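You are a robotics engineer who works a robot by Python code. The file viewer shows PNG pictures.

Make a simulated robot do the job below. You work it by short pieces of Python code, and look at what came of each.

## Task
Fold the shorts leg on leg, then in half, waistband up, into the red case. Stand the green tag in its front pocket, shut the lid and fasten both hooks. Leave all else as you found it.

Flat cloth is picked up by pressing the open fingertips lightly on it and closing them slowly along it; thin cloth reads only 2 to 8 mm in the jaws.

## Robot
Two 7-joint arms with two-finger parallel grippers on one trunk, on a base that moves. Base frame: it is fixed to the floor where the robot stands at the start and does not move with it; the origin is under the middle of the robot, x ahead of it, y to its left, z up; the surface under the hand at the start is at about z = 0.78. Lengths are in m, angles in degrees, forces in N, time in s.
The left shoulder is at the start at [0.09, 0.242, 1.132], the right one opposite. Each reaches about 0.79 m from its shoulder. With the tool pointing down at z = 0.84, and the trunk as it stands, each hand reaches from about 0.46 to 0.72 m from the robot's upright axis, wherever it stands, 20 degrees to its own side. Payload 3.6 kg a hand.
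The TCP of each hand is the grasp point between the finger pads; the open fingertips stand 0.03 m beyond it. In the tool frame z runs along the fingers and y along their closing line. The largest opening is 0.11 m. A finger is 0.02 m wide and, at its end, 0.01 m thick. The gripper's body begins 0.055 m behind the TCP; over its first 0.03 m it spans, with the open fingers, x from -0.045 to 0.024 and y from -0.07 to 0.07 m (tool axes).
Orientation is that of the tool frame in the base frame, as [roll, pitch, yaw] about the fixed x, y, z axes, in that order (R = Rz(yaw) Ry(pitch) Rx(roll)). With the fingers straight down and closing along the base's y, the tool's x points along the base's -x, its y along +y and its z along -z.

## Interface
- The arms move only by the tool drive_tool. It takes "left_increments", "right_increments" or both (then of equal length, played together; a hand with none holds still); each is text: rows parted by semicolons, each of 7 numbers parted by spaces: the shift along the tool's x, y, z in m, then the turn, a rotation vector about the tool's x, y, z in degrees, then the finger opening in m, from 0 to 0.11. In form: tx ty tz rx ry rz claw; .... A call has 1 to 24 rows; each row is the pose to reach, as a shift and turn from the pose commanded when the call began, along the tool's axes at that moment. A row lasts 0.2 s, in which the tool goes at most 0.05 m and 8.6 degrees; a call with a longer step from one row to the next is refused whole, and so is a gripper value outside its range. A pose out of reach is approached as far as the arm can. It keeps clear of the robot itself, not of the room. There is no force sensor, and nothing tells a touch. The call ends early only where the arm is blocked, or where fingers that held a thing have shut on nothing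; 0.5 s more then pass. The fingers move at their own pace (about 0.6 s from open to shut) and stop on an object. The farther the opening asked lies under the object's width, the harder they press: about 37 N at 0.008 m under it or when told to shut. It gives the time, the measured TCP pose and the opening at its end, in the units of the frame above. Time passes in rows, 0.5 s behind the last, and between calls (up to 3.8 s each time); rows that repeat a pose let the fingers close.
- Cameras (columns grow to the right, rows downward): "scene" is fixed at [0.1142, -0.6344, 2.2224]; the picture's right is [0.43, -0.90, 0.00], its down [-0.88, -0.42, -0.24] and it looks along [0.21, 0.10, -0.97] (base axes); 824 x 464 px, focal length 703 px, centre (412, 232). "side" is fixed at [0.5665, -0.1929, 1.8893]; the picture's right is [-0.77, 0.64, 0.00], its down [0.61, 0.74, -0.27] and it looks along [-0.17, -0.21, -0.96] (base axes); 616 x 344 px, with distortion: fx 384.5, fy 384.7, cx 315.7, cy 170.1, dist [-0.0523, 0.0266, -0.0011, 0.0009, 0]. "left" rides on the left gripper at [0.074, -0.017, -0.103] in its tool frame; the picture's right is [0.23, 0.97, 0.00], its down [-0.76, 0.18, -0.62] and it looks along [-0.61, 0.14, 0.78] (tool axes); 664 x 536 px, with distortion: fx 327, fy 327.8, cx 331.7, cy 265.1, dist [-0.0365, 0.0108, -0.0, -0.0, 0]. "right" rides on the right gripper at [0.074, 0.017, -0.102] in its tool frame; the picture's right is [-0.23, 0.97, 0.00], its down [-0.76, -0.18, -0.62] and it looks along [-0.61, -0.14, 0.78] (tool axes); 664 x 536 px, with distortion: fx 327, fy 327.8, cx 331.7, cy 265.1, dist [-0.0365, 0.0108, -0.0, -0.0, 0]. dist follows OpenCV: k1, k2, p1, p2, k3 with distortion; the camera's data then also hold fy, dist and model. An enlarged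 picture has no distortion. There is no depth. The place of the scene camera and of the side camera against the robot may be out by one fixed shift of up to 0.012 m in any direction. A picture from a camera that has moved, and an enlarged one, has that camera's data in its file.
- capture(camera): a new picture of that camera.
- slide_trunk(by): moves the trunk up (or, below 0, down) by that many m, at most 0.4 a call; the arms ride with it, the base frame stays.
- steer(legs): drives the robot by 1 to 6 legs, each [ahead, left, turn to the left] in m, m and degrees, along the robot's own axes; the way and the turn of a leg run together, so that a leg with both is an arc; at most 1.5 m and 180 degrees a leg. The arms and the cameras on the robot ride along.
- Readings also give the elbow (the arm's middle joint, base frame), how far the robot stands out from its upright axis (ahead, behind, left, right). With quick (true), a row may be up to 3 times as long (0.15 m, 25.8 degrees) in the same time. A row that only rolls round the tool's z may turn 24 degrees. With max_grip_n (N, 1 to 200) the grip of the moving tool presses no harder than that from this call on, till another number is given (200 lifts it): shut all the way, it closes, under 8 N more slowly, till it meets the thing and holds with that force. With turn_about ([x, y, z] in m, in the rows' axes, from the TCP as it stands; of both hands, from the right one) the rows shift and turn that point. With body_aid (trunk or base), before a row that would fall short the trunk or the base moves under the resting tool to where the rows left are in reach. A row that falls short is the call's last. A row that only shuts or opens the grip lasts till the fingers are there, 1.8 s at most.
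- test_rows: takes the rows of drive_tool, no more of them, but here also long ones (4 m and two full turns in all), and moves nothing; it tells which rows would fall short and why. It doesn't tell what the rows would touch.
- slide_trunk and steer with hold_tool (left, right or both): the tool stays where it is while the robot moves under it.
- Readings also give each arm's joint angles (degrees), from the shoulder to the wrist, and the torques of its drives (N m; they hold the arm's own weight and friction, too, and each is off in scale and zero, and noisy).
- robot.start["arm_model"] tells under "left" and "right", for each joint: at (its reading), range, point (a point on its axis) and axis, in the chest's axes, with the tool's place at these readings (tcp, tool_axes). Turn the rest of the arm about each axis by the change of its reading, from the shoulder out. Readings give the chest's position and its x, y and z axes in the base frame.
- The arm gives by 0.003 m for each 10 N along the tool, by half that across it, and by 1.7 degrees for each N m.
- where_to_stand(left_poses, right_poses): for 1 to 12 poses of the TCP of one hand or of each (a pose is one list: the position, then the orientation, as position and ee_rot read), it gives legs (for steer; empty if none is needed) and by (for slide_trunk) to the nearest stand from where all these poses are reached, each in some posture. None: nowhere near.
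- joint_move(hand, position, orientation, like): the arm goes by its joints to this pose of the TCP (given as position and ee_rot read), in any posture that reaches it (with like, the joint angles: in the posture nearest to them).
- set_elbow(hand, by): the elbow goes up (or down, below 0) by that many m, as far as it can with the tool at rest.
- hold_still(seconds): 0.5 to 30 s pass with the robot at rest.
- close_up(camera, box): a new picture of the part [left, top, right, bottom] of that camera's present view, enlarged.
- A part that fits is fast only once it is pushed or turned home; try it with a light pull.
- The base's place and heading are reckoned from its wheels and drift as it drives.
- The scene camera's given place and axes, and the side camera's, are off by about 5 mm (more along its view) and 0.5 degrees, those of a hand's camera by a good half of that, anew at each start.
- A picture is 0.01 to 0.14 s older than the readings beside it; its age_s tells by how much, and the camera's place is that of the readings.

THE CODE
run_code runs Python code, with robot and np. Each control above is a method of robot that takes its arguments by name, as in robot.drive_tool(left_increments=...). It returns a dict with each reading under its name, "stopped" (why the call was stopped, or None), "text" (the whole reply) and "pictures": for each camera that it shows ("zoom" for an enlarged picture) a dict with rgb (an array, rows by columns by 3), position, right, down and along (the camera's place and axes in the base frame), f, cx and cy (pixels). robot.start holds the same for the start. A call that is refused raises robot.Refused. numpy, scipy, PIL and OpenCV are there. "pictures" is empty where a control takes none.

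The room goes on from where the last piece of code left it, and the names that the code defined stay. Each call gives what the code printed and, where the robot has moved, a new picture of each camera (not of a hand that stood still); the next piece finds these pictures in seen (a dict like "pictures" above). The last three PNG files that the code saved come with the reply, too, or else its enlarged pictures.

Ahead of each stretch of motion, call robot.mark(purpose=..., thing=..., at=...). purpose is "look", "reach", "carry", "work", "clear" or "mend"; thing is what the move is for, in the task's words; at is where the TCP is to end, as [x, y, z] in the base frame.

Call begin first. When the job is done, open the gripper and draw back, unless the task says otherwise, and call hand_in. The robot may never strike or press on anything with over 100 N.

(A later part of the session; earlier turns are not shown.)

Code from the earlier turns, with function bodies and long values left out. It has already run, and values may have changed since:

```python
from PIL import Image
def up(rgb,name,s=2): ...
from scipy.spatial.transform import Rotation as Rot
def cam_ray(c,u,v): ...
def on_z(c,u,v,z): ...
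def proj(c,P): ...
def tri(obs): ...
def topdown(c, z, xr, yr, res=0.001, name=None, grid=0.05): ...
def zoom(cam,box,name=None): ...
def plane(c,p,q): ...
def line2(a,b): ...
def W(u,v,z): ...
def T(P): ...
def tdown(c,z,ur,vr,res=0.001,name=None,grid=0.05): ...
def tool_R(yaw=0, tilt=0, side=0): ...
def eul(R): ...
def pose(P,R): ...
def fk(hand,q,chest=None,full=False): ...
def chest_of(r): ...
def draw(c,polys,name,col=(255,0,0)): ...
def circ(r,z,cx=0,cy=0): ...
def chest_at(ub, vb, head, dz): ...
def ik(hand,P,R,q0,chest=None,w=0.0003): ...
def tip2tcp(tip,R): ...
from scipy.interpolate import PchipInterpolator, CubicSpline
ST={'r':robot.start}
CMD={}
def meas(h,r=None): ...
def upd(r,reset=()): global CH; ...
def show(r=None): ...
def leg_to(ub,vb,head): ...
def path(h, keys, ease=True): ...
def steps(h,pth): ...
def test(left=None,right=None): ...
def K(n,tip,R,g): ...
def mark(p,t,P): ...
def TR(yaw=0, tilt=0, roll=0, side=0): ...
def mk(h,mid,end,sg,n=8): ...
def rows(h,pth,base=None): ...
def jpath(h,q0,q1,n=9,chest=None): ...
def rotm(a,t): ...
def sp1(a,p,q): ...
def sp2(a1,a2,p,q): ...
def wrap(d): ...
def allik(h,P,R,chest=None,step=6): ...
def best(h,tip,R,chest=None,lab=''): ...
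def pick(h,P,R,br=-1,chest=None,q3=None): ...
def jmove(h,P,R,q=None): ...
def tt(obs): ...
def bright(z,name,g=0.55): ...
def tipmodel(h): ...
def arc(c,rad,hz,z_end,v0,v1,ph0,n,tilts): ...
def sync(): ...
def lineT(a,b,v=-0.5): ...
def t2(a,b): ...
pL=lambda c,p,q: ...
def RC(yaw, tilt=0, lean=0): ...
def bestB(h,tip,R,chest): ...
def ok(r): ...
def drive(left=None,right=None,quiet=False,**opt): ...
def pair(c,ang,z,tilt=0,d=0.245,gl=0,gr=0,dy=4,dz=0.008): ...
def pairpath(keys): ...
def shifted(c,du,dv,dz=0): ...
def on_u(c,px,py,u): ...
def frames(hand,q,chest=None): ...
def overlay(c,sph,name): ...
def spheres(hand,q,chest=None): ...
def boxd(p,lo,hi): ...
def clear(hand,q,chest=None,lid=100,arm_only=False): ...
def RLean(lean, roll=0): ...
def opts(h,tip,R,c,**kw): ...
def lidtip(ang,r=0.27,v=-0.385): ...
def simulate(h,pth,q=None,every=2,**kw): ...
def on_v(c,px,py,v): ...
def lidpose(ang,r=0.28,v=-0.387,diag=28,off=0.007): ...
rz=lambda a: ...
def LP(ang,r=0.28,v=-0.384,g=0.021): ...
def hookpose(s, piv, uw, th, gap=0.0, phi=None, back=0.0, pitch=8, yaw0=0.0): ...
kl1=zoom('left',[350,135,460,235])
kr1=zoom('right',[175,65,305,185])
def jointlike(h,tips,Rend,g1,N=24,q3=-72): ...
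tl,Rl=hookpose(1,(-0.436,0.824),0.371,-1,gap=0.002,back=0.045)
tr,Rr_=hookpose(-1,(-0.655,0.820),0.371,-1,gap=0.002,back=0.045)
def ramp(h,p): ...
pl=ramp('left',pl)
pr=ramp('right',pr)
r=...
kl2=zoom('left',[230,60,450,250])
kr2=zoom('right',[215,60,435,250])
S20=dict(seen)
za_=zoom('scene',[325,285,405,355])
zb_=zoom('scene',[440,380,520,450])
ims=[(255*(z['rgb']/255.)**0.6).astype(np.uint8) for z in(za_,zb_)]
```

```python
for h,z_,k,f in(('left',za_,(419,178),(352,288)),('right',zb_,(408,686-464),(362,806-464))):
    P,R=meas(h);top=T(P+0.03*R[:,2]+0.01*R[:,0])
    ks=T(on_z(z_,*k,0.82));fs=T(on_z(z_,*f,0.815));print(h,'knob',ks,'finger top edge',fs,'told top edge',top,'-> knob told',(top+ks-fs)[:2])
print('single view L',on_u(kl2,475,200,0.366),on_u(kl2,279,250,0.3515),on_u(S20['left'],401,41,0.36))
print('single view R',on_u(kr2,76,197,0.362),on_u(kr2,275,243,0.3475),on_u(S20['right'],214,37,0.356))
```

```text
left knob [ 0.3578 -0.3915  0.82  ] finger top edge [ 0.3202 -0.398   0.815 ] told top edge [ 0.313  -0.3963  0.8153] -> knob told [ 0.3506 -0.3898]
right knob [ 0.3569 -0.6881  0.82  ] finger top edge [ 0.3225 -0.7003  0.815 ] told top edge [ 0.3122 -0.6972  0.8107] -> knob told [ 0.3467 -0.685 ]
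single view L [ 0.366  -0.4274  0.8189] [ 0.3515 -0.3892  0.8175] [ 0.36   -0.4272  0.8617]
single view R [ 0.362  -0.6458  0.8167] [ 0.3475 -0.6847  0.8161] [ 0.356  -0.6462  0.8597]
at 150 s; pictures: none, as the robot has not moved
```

```python
sync();RK=0.0388
HK={'left':(1,(-0.4277,0.8190),0.375),'right':(-1,(-0.6462,0.8165),0.371)}
def HP(h,th,gap=0.0,back=0.0,phi=None):
    s,piv,uw=HK[h];tip,R=hookpose(s,piv,uw,th,gap,phi,back);return (tip2tcp(W(*tip),R),R,0.0)
pre={h:path(h,[(2,)+HP(h,-1.5,0.003,0.025),(3,)+HP(h,-1.5,0.003,0.0)]) for h in HK}
ths=-1.5+81.5*(lambda s:0.5*s+0.5*s*s*(3-2*s))(np.linspace(0,1,17))
arcs={h:[HP(h,t) for t in ths] for h in HK}
r=test(pre['left']+arcs['left'],pre['right']+arcs['right'])
print(min(np.linalg.norm(a[0]+a[1]@np.array([0.078,-0.017,-0.108])-b[0]-b[1]@np.array([0.078,0.017,-0.108])) for a,b in zip(arcs['left'],arcs['right'])))
if ok(r):
    mark('reach','hooks',pre['left'][-1][0]);r=drive(pre['left'],pre['right'])
    a=zoom('left',[240,90,440,260]);b=zoom('right',[225,90,425,260])
    Image.fromarray((255*(np.hstack([a['rgb'],b['rgb']])/255.)**0.55).astype(np.uint8)).save('a.png')
```

```text
left 22 (np.float64(0.0153), np.float64(3.93))
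right 22 (np.float64(0.0133), np.float64(3.93))
every row is in reach
0.13368484435853337
t 151.9 stopped None
left tcp [ 0.3315 -0.3837  0.8025] tip [ 0.3612 -0.3836  0.7982] z [ 0.99  0.   -0.14] y [-0.03 -0.97 -0.26] grip 0.0 err [ 0.3  0.3 -0.3] 
   q [14.4, 17.1, -76.0, 79.2, -41.0, -96.4, -52.3] elbow [ 0.1046 -0.1366  0.9741] tq [4.8, -2.44, 2.25, 6.19, -0.73, -0.66, -0.19]
right tcp [ 0.3274 -0.6899  0.8007] tip [ 0.3571 -0.6898  0.7963] z [ 0.99  0.   -0.15] y [ 0.04 -0.97  0.26] grip 0.0 err [0.2 0.  0.4] 
   q [52.2, 30.5, -126.4, 80.3, -29.0, -89.3, -25.8] elbow [ 0.0836 -0.8352  1.0729] tq [10.66, 3.1, 4.45, 3.08, -0.47, -0.56, -0.05]
base [-0.0685 -0.4087] -13.100000000000001 chest [-0.0411 -0.4171  1.276 ] [-0.39, 0.373]
at 152 s; pictures: scene, right, left, side, a.png
```

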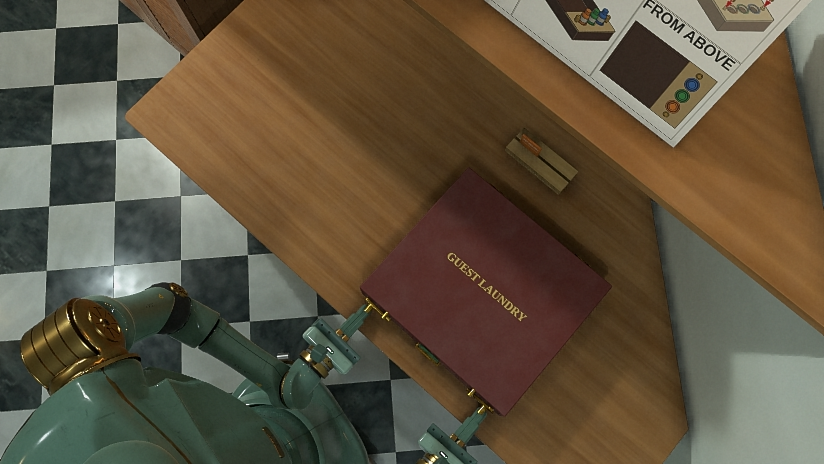

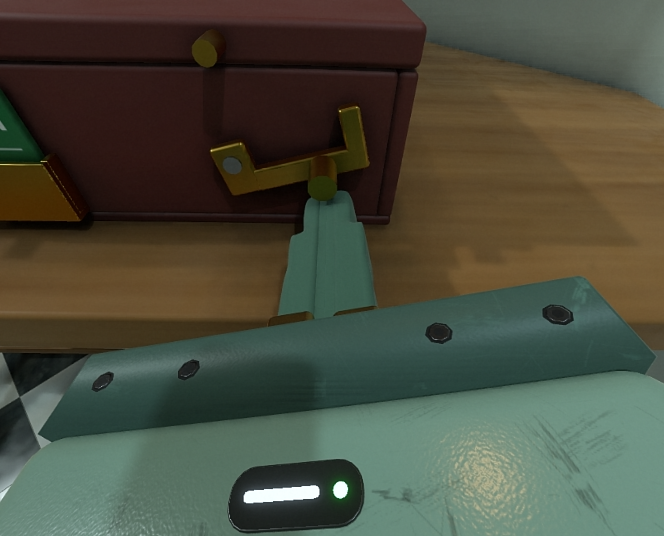

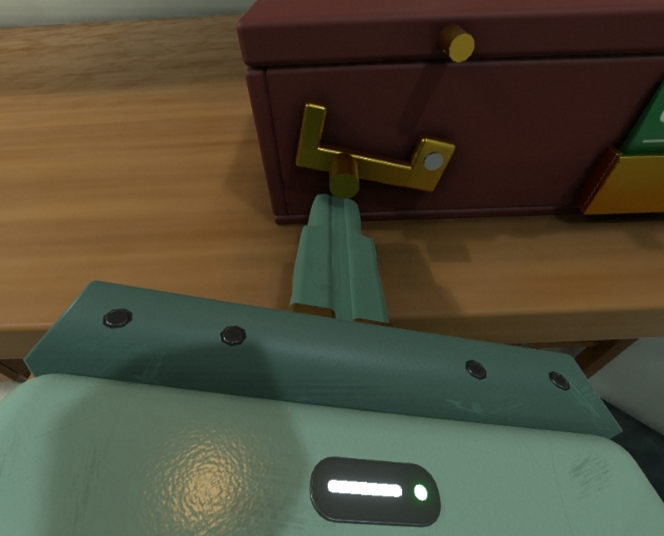

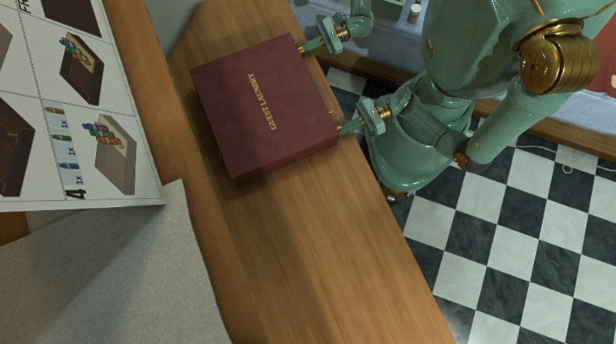

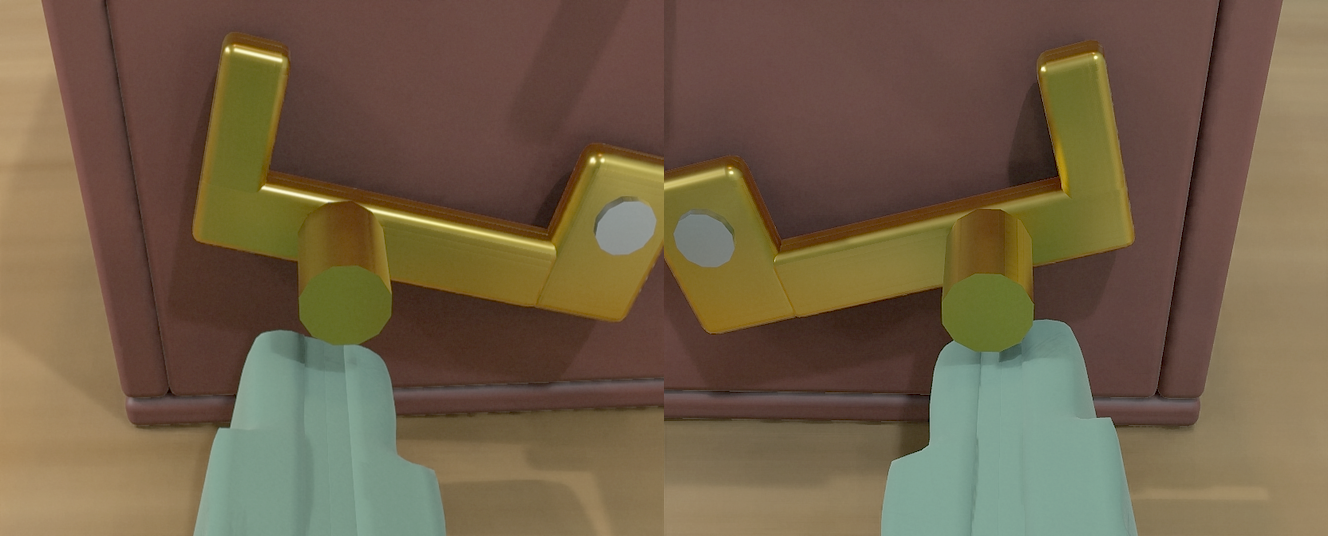

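```python
show()
for h in ('left','right'):
    print(h,len(arcs[h]))
    for a in arcs[h][::4]+[arcs[h][-1]]:
        print(np.round(T(a[0]),4), a[2])
r=test(arcs['left'],arcs['right']); print(ok(r))
```

```text
t 151.9 stopped None
left tcp [ 0.3315 -0.3837  0.8025] tip [ 0.3612 -0.3836  0.7982] z [ 0.99  0.   -0.14] y [-0.03 -0.97 -0.26] grip 0.0 err [ 0.3  0.3 -0.3] 
   q [14.4, 17.1, -76.0, 79.2, -41.0, -96.4, -52.3] elbow [ 0.1046 -0.1366  0.9741] tq [4.8, -2.44, 2.25, 6.19, -0.73, -0.66, -0.19]
right tcp [ 0.3274 -0.6899  0.8007] tip [ 0.3571 -0.6898  0.7963] z [ 0.99  0.   -0.15] y [ 0.04 -0.97  0.26] grip 0.0 err [0.2 0.  0.4] 
   q [52.2, 30.5, -126.4, 80.3, -29.0, -89.3, -25.8] elbow [ 0.0836 -0.8352  1.0729] tq [10.66, 3.1, 4.45, 3.08, -0.47, -0.56, -0.05]
base [-0.0685 -0.4087] -13.100000000000001 chest [-0.0411 -0.4171  1.276 ] [-0.39, 0.373]
left 17
[ 0.3312 -0.3848  0.8057] 0.0
[ 0.3312 -0.3835  0.8178] 0.0
[ 0.3312 -0.3874  0.8345] 0.0
[ 0.3312 -0.3973  0.8477] 0.0
[ 0.3312 -0.4065  0.8536] 0.0
[ 0.3312 -0.4065  0.8536] 0.0
right 17
[ 0.3272 -0.6891  0.8032] 0.0
[ 0.3272 -0.6904  0.8153] 0.0
[ 0.3272 -0.6865  0.832 ] 0.0
[ 0.3272 -0.6766  0.8452] 0.0
[ 0.3272 -0.6674  0.8511] 0.0
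[ 0.3272 -0.6674  0.8511] 0.0
left 17 (np.float64(0.0045), np.float64(3.93))
right 17 (np.float64(0.0045), np.float64(3.93))
every row is in reach
True
at 152 s; pictures: scene, side
```

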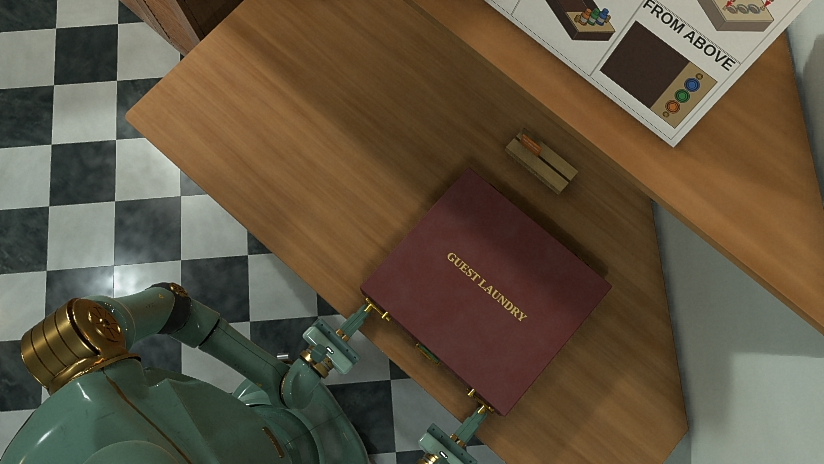

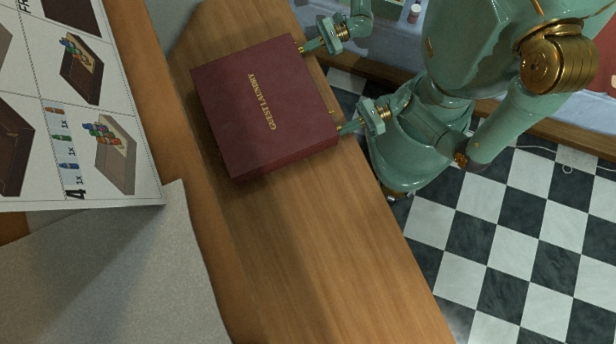

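```python
mark('work','hooks',arcs['left'][-1][0]); r=drive(arcs['left'],arcs['right'])
print(r['bad'])
```

```text
t 155.7 stopped None
left tcp [ 0.3316 -0.404   0.8523] tip [ 0.3613 -0.4037  0.848 ] z [ 0.99  0.01 -0.14] y [-0.13 -0.42 -0.9 ] grip 0.0 err [ 0.4  2.5 -1.3] 
   q [20.6, 18.8, -82.3, 90.2, -28.7, -107.2, -106.0] elbow [ 0.134  -0.1343  0.9829] tq [8.71, -8.36, 2.6, 8.36, -2.25, 0.02, -0.23]
right tcp [ 0.3274 -0.672   0.8494] tip [ 0.3571 -0.6725  0.845 ] z [ 0.99 -0.02 -0.15] y [ 0.13 -0.41  0.9 ] grip 0.0 err [ 0.2 -4.5 -1.7] 
   q [57.7, 33.3, -126.6, 94.0, -22.4, -94.1, -83.3] elbow [ 0.0922 -0.8516  1.0971] tq [10.9, -2.33, 6.91, 8.39, -3.14, -0.49, -0.03]
base [-0.0686 -0.4088] -13.100000000000001 chest [-0.041  -0.4174  1.2761] [-0.39, 0.373]
False
at 156 s; pictures: scene, right, left, side
```

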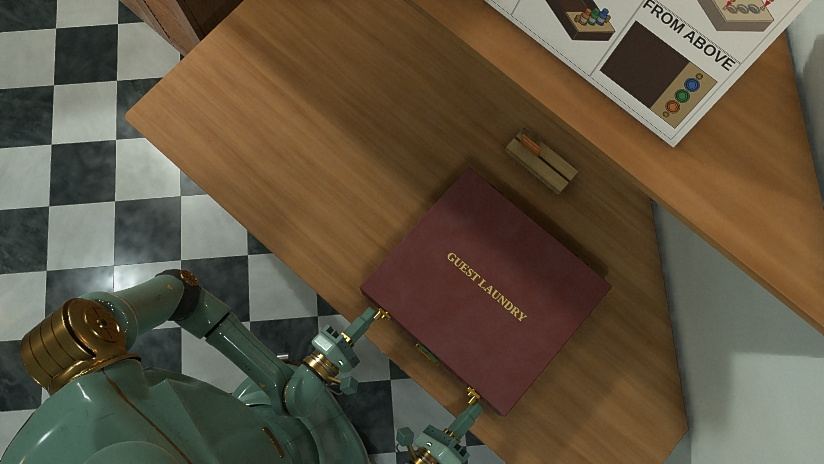

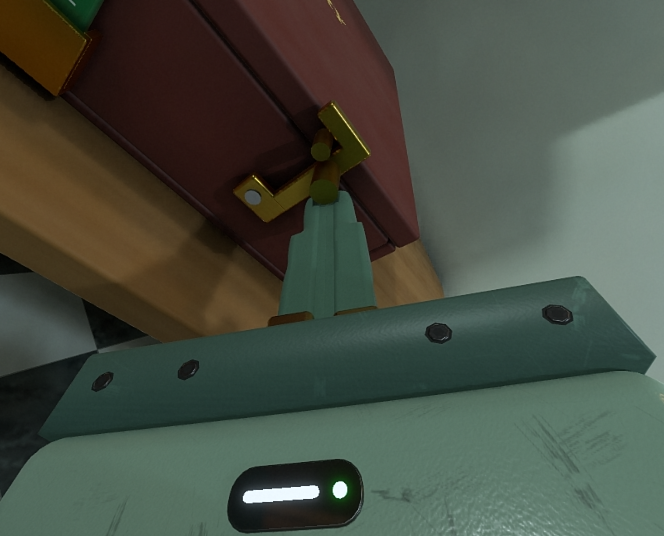

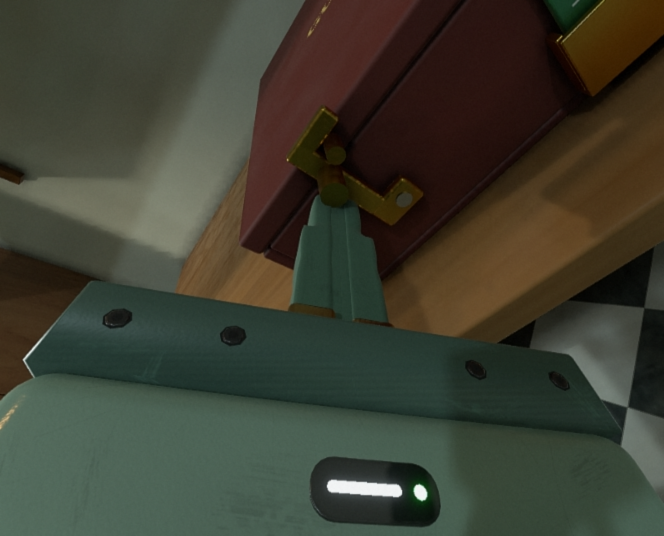

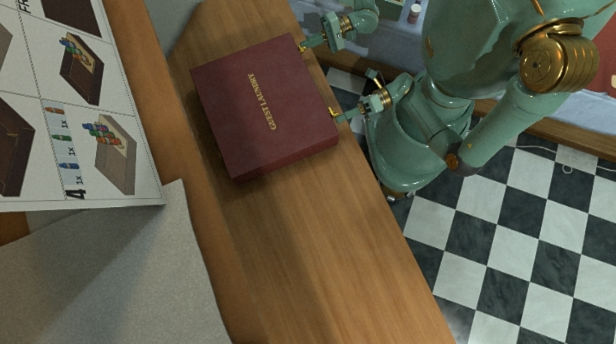

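```python
z=zoom('left',[260,80,440,240]);bright(z,'hl.png',0.6)
z=zoom('right',[215,80,395,240]);bright(z,'hr.png',0.6)
z=zoom('scene',[340,280,520,430]);bright(z,'hs.png',0.7)
```

```text
at 156 s; pictures: hl.png, hr.png, hs.png
```

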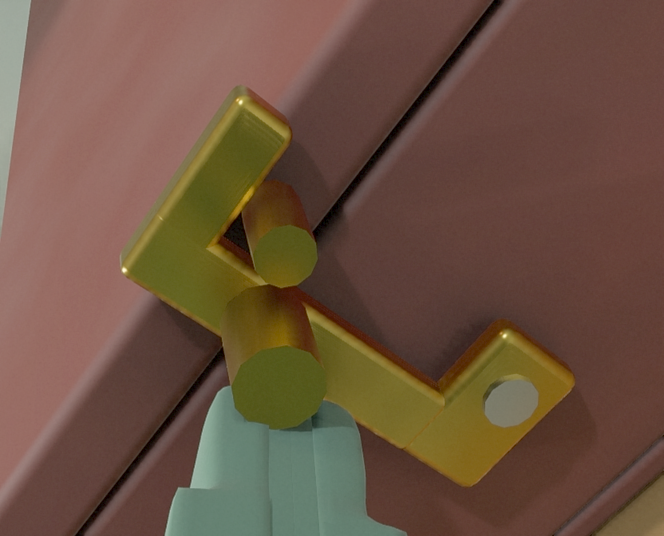

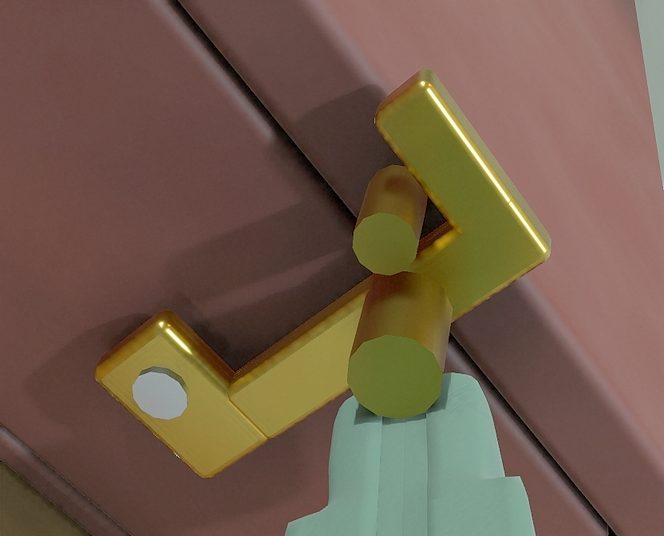

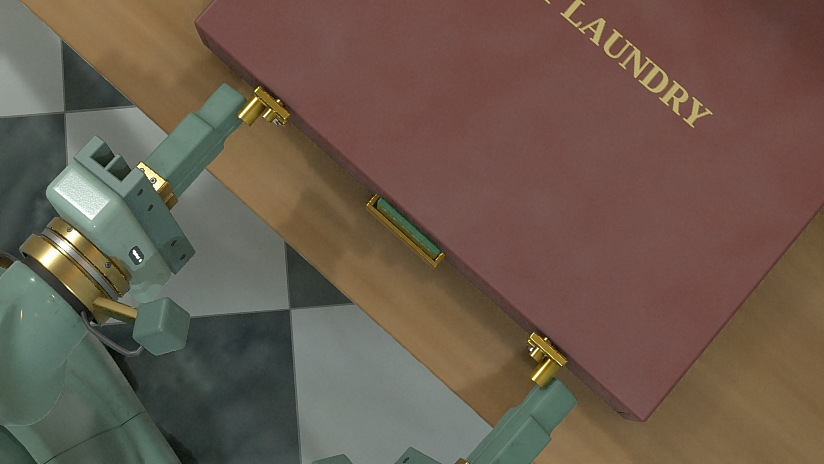

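```python
zl=zoom('left',[260,80,440,240]);zr=zoom('right',[215,80,395,240])
for nm,z,u,pts in(('left',zl,0.368,[(512,401),(125,268),(470,486),(240,90)]),('right',zr,0.364,[(160,393),(550,255),(207,478),(428,72)])):
    try:
        Q=[np.array(on_u(z,p,u)) for p in pts]
        print(nm,[np.round(q,4) for q in Q])
    except Exception as e: print(e)
ret={}
for h in('left','right'):
    P1,R1,_=HP(h,80,0.008)
    P2,R2,_=HP(h,80,0.012,back=0.03)
    P3,R3,_=HP(h,80,0.016,back=0.075)
    ret[h]=path(h,[(2,P1,R1,0.0),(2,P2,R2,0.0),(4,P3+np.array([0,0,0.03]),R3,0.08)])
    print(h,[np.round(T(a[0]),3) for a in ret[h]])
r=test(ret['left'],ret['right']);print(ok(r))
```

```text
on_u() missing 1 required positional argument: 'u'
on_u() missing 1 required positional argument: 'u'
left [array([ 0.331, -0.402,  0.852]), array([ 0.331, -0.399,  0.85 ]), array([ 0.319, -0.397,  0.849]), array([ 0.301, -0.396,  0.849]), array([ 0.288, -0.394,  0.851]), array([ 0.277, -0.393,  0.857]), array([ 0.266, -0.392,  0.866]), array([ 0.256, -0.392,  0.877])]
right [array([ 0.327, -0.672,  0.849]), array([ 0.327, -0.675,  0.848]), array([ 0.315, -0.677,  0.847]), array([ 0.297, -0.678,  0.846]), array([ 0.284, -0.68 ,  0.848]), array([ 0.273, -0.681,  0.854]), array([ 0.262, -0.681,  0.863]), array([ 0.252, -0.682,  0.874])]
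left 8 (np.float64(0.0183), np.float64(0.0))
right 8 (np.float64(0.0183), np.float64(0.0))
every row is in reach
True
at 156 s; pictures: scene, side, 289_zoom.png, 290_zoom.png
```

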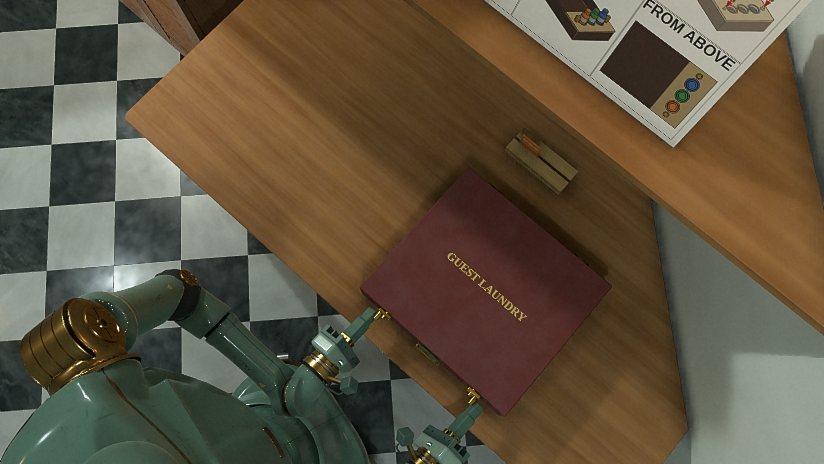

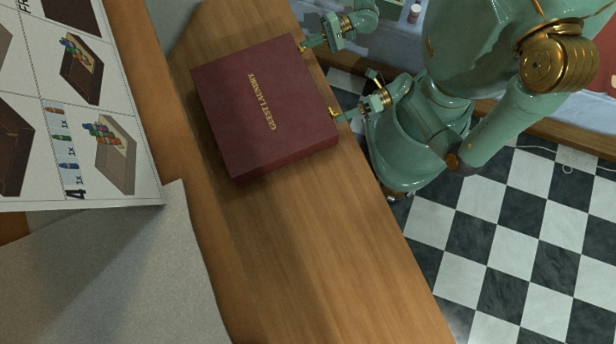

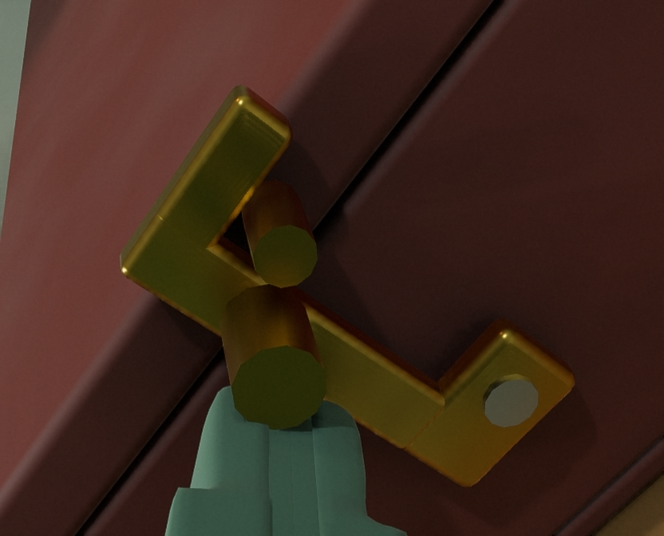

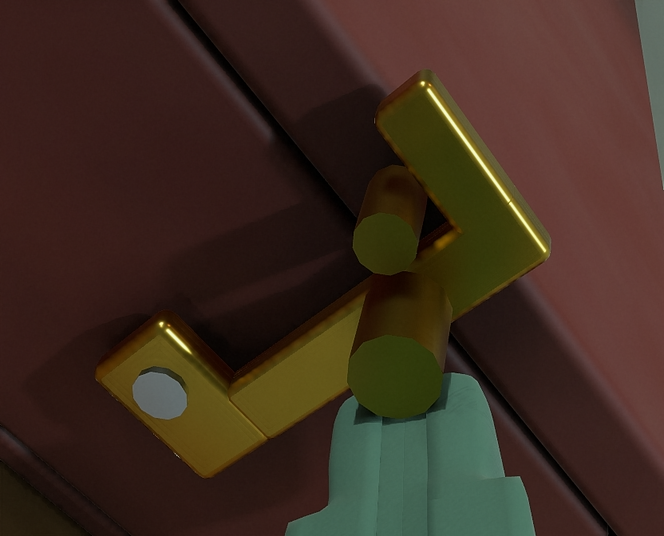

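```python
for nm,z,u,pts in(('left',zl,0.368,[(125,268),(470,486),(240,90),(80,535),(495,0)]),('right',zr,0.364,[(550,255),(207,478),(428,72),(610,535),(170,0)])):
    Q=[np.array(on_u(z,*p,u)) for p in pts]
    a=lambda d:np.degrees(np.arctan2(d[2],d[1]))
    print(nm,'bar',a(Q[0]-Q[1]),'nose',a(Q[2]-Q[0]),'seam',a(Q[4]-Q[3]))
```

```text
left bar 89.77373195680853 nose 177.94935958128903 seam 179.16518773086662
right bar 89.81367369303575 nose 1.427329616978683 seam -0.5507530173005173
at 156 s; pictures: none, as the robot has not moved
```

```python
mark('clear','hooks',ret['left'][-1][0]); r=drive(ret['left'],ret['right']); print(r['bad'])
```

```text
t 158.2 stopped None
left tcp [ 0.2568 -0.3917  0.8774] tip [ 0.2865 -0.3914  0.873 ] z [ 0.99  0.01 -0.15] y [-0.13 -0.42 -0.9 ] grip 0.0796 err [0.6 0.3 0.5] 
   q [12.5, 20.9, -84.6, 101.3, -31.3, -117.3, -106.2] elbow [ 0.094  -0.1135  0.977 ] tq [4.02, -3.66, 2.13, 6.71, -0.87, -0.58, -0.12]
right tcp [ 0.2525 -0.6819  0.8741] tip [ 0.2822 -0.682   0.8697] z [ 0.99 -0.   -0.15] y [ 0.13 -0.42  0.9 ] grip 0.0803 err [ 0.3  0.  -0.3] 
   q [52.3, 44.1, -125.3, 108.1, -29.5, -99.3, -86.8] elbow [ 0.041  -0.8892  1.101 ] tq [7.99, 3.16, 4.26, 4.6, -0.75, -0.49, -0.01]
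base [-0.0685 -0.4087] -13.100000000000001 chest [-0.0415 -0.4172  1.2767] [-0.39, 0.373]
False
at 158 s; pictures: scene, right, left, side
```

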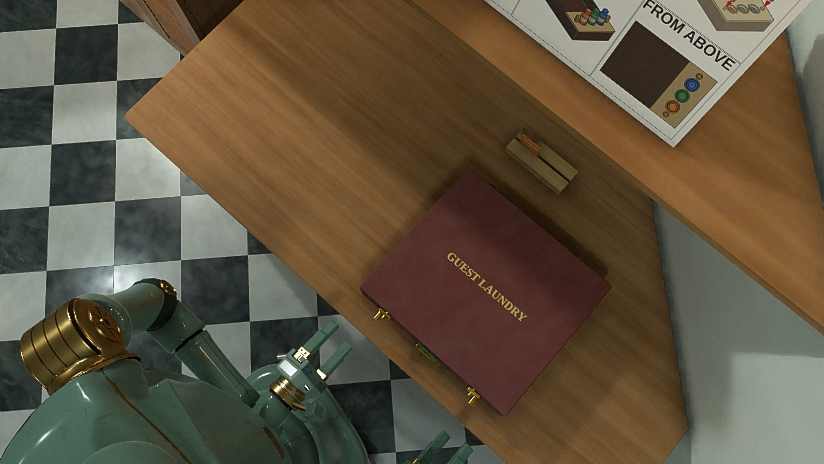

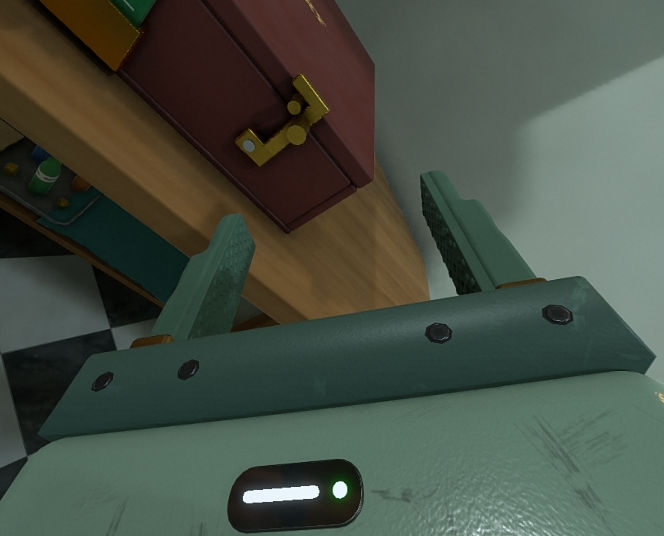

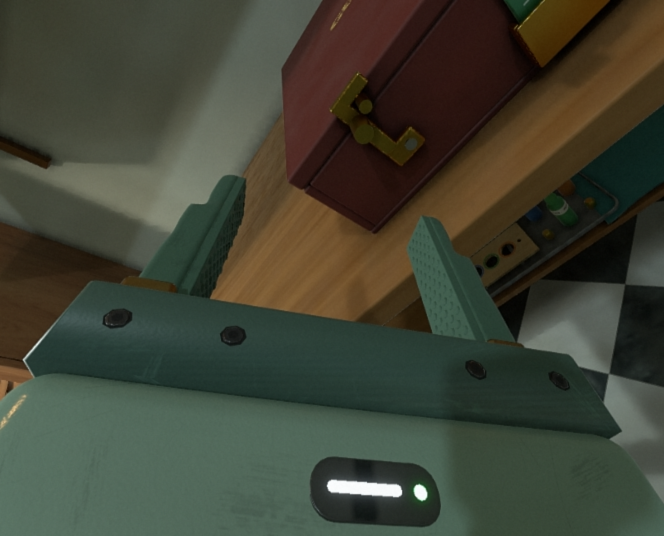

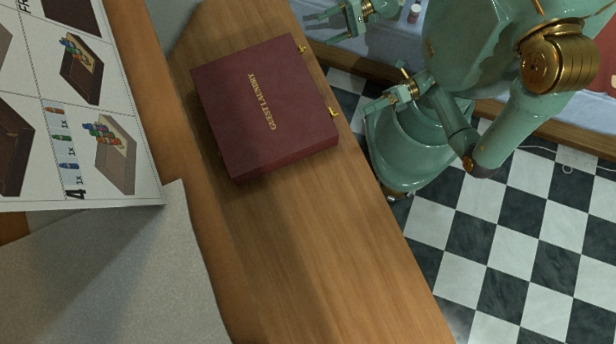

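```python
z=zoom('left',[300,55,450,180]);bright(z,'hl.png',0.6)
z=zoom('right',[205,55,355,180]);bright(z,'hr.png',0.6)
z=zoom('scene',[320,110,660,430]);bright(z,'hs.png',0.7)
```

```text
at 158 s; pictures: hl.png, hr.png, hs.png
```

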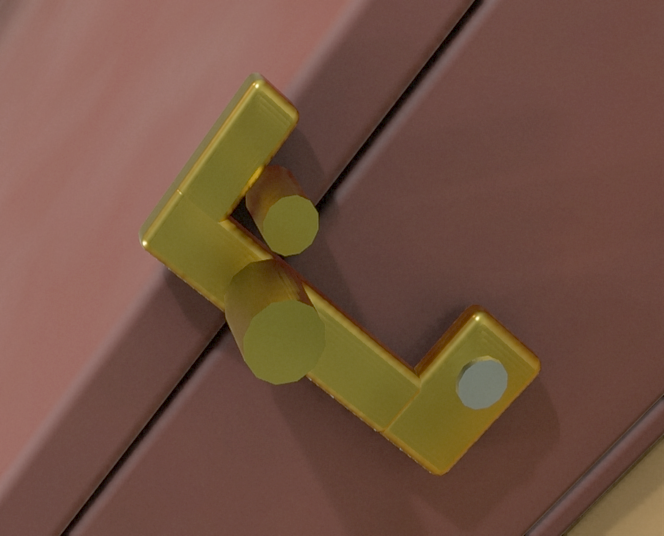

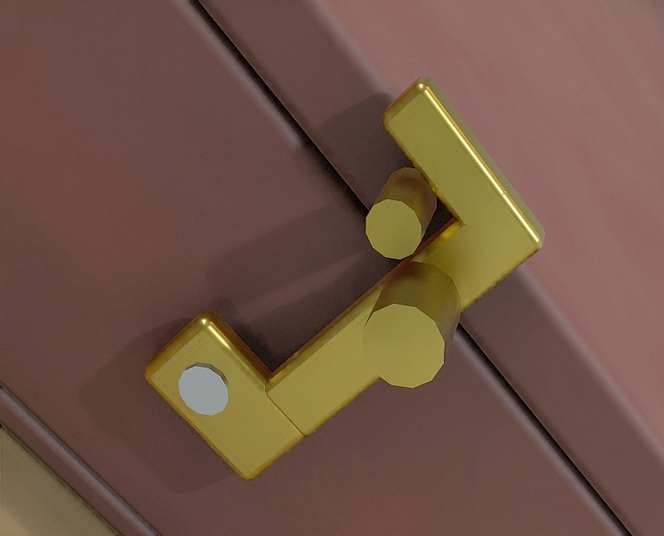

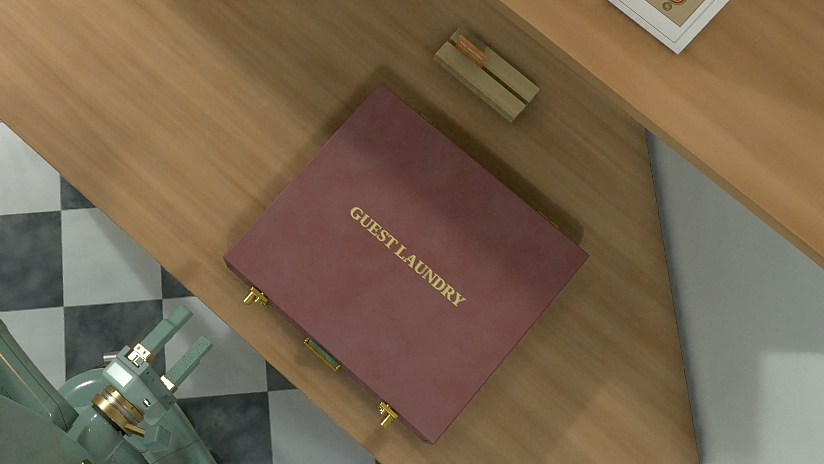

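Request:
hand_in()

```text
Handed in.
```

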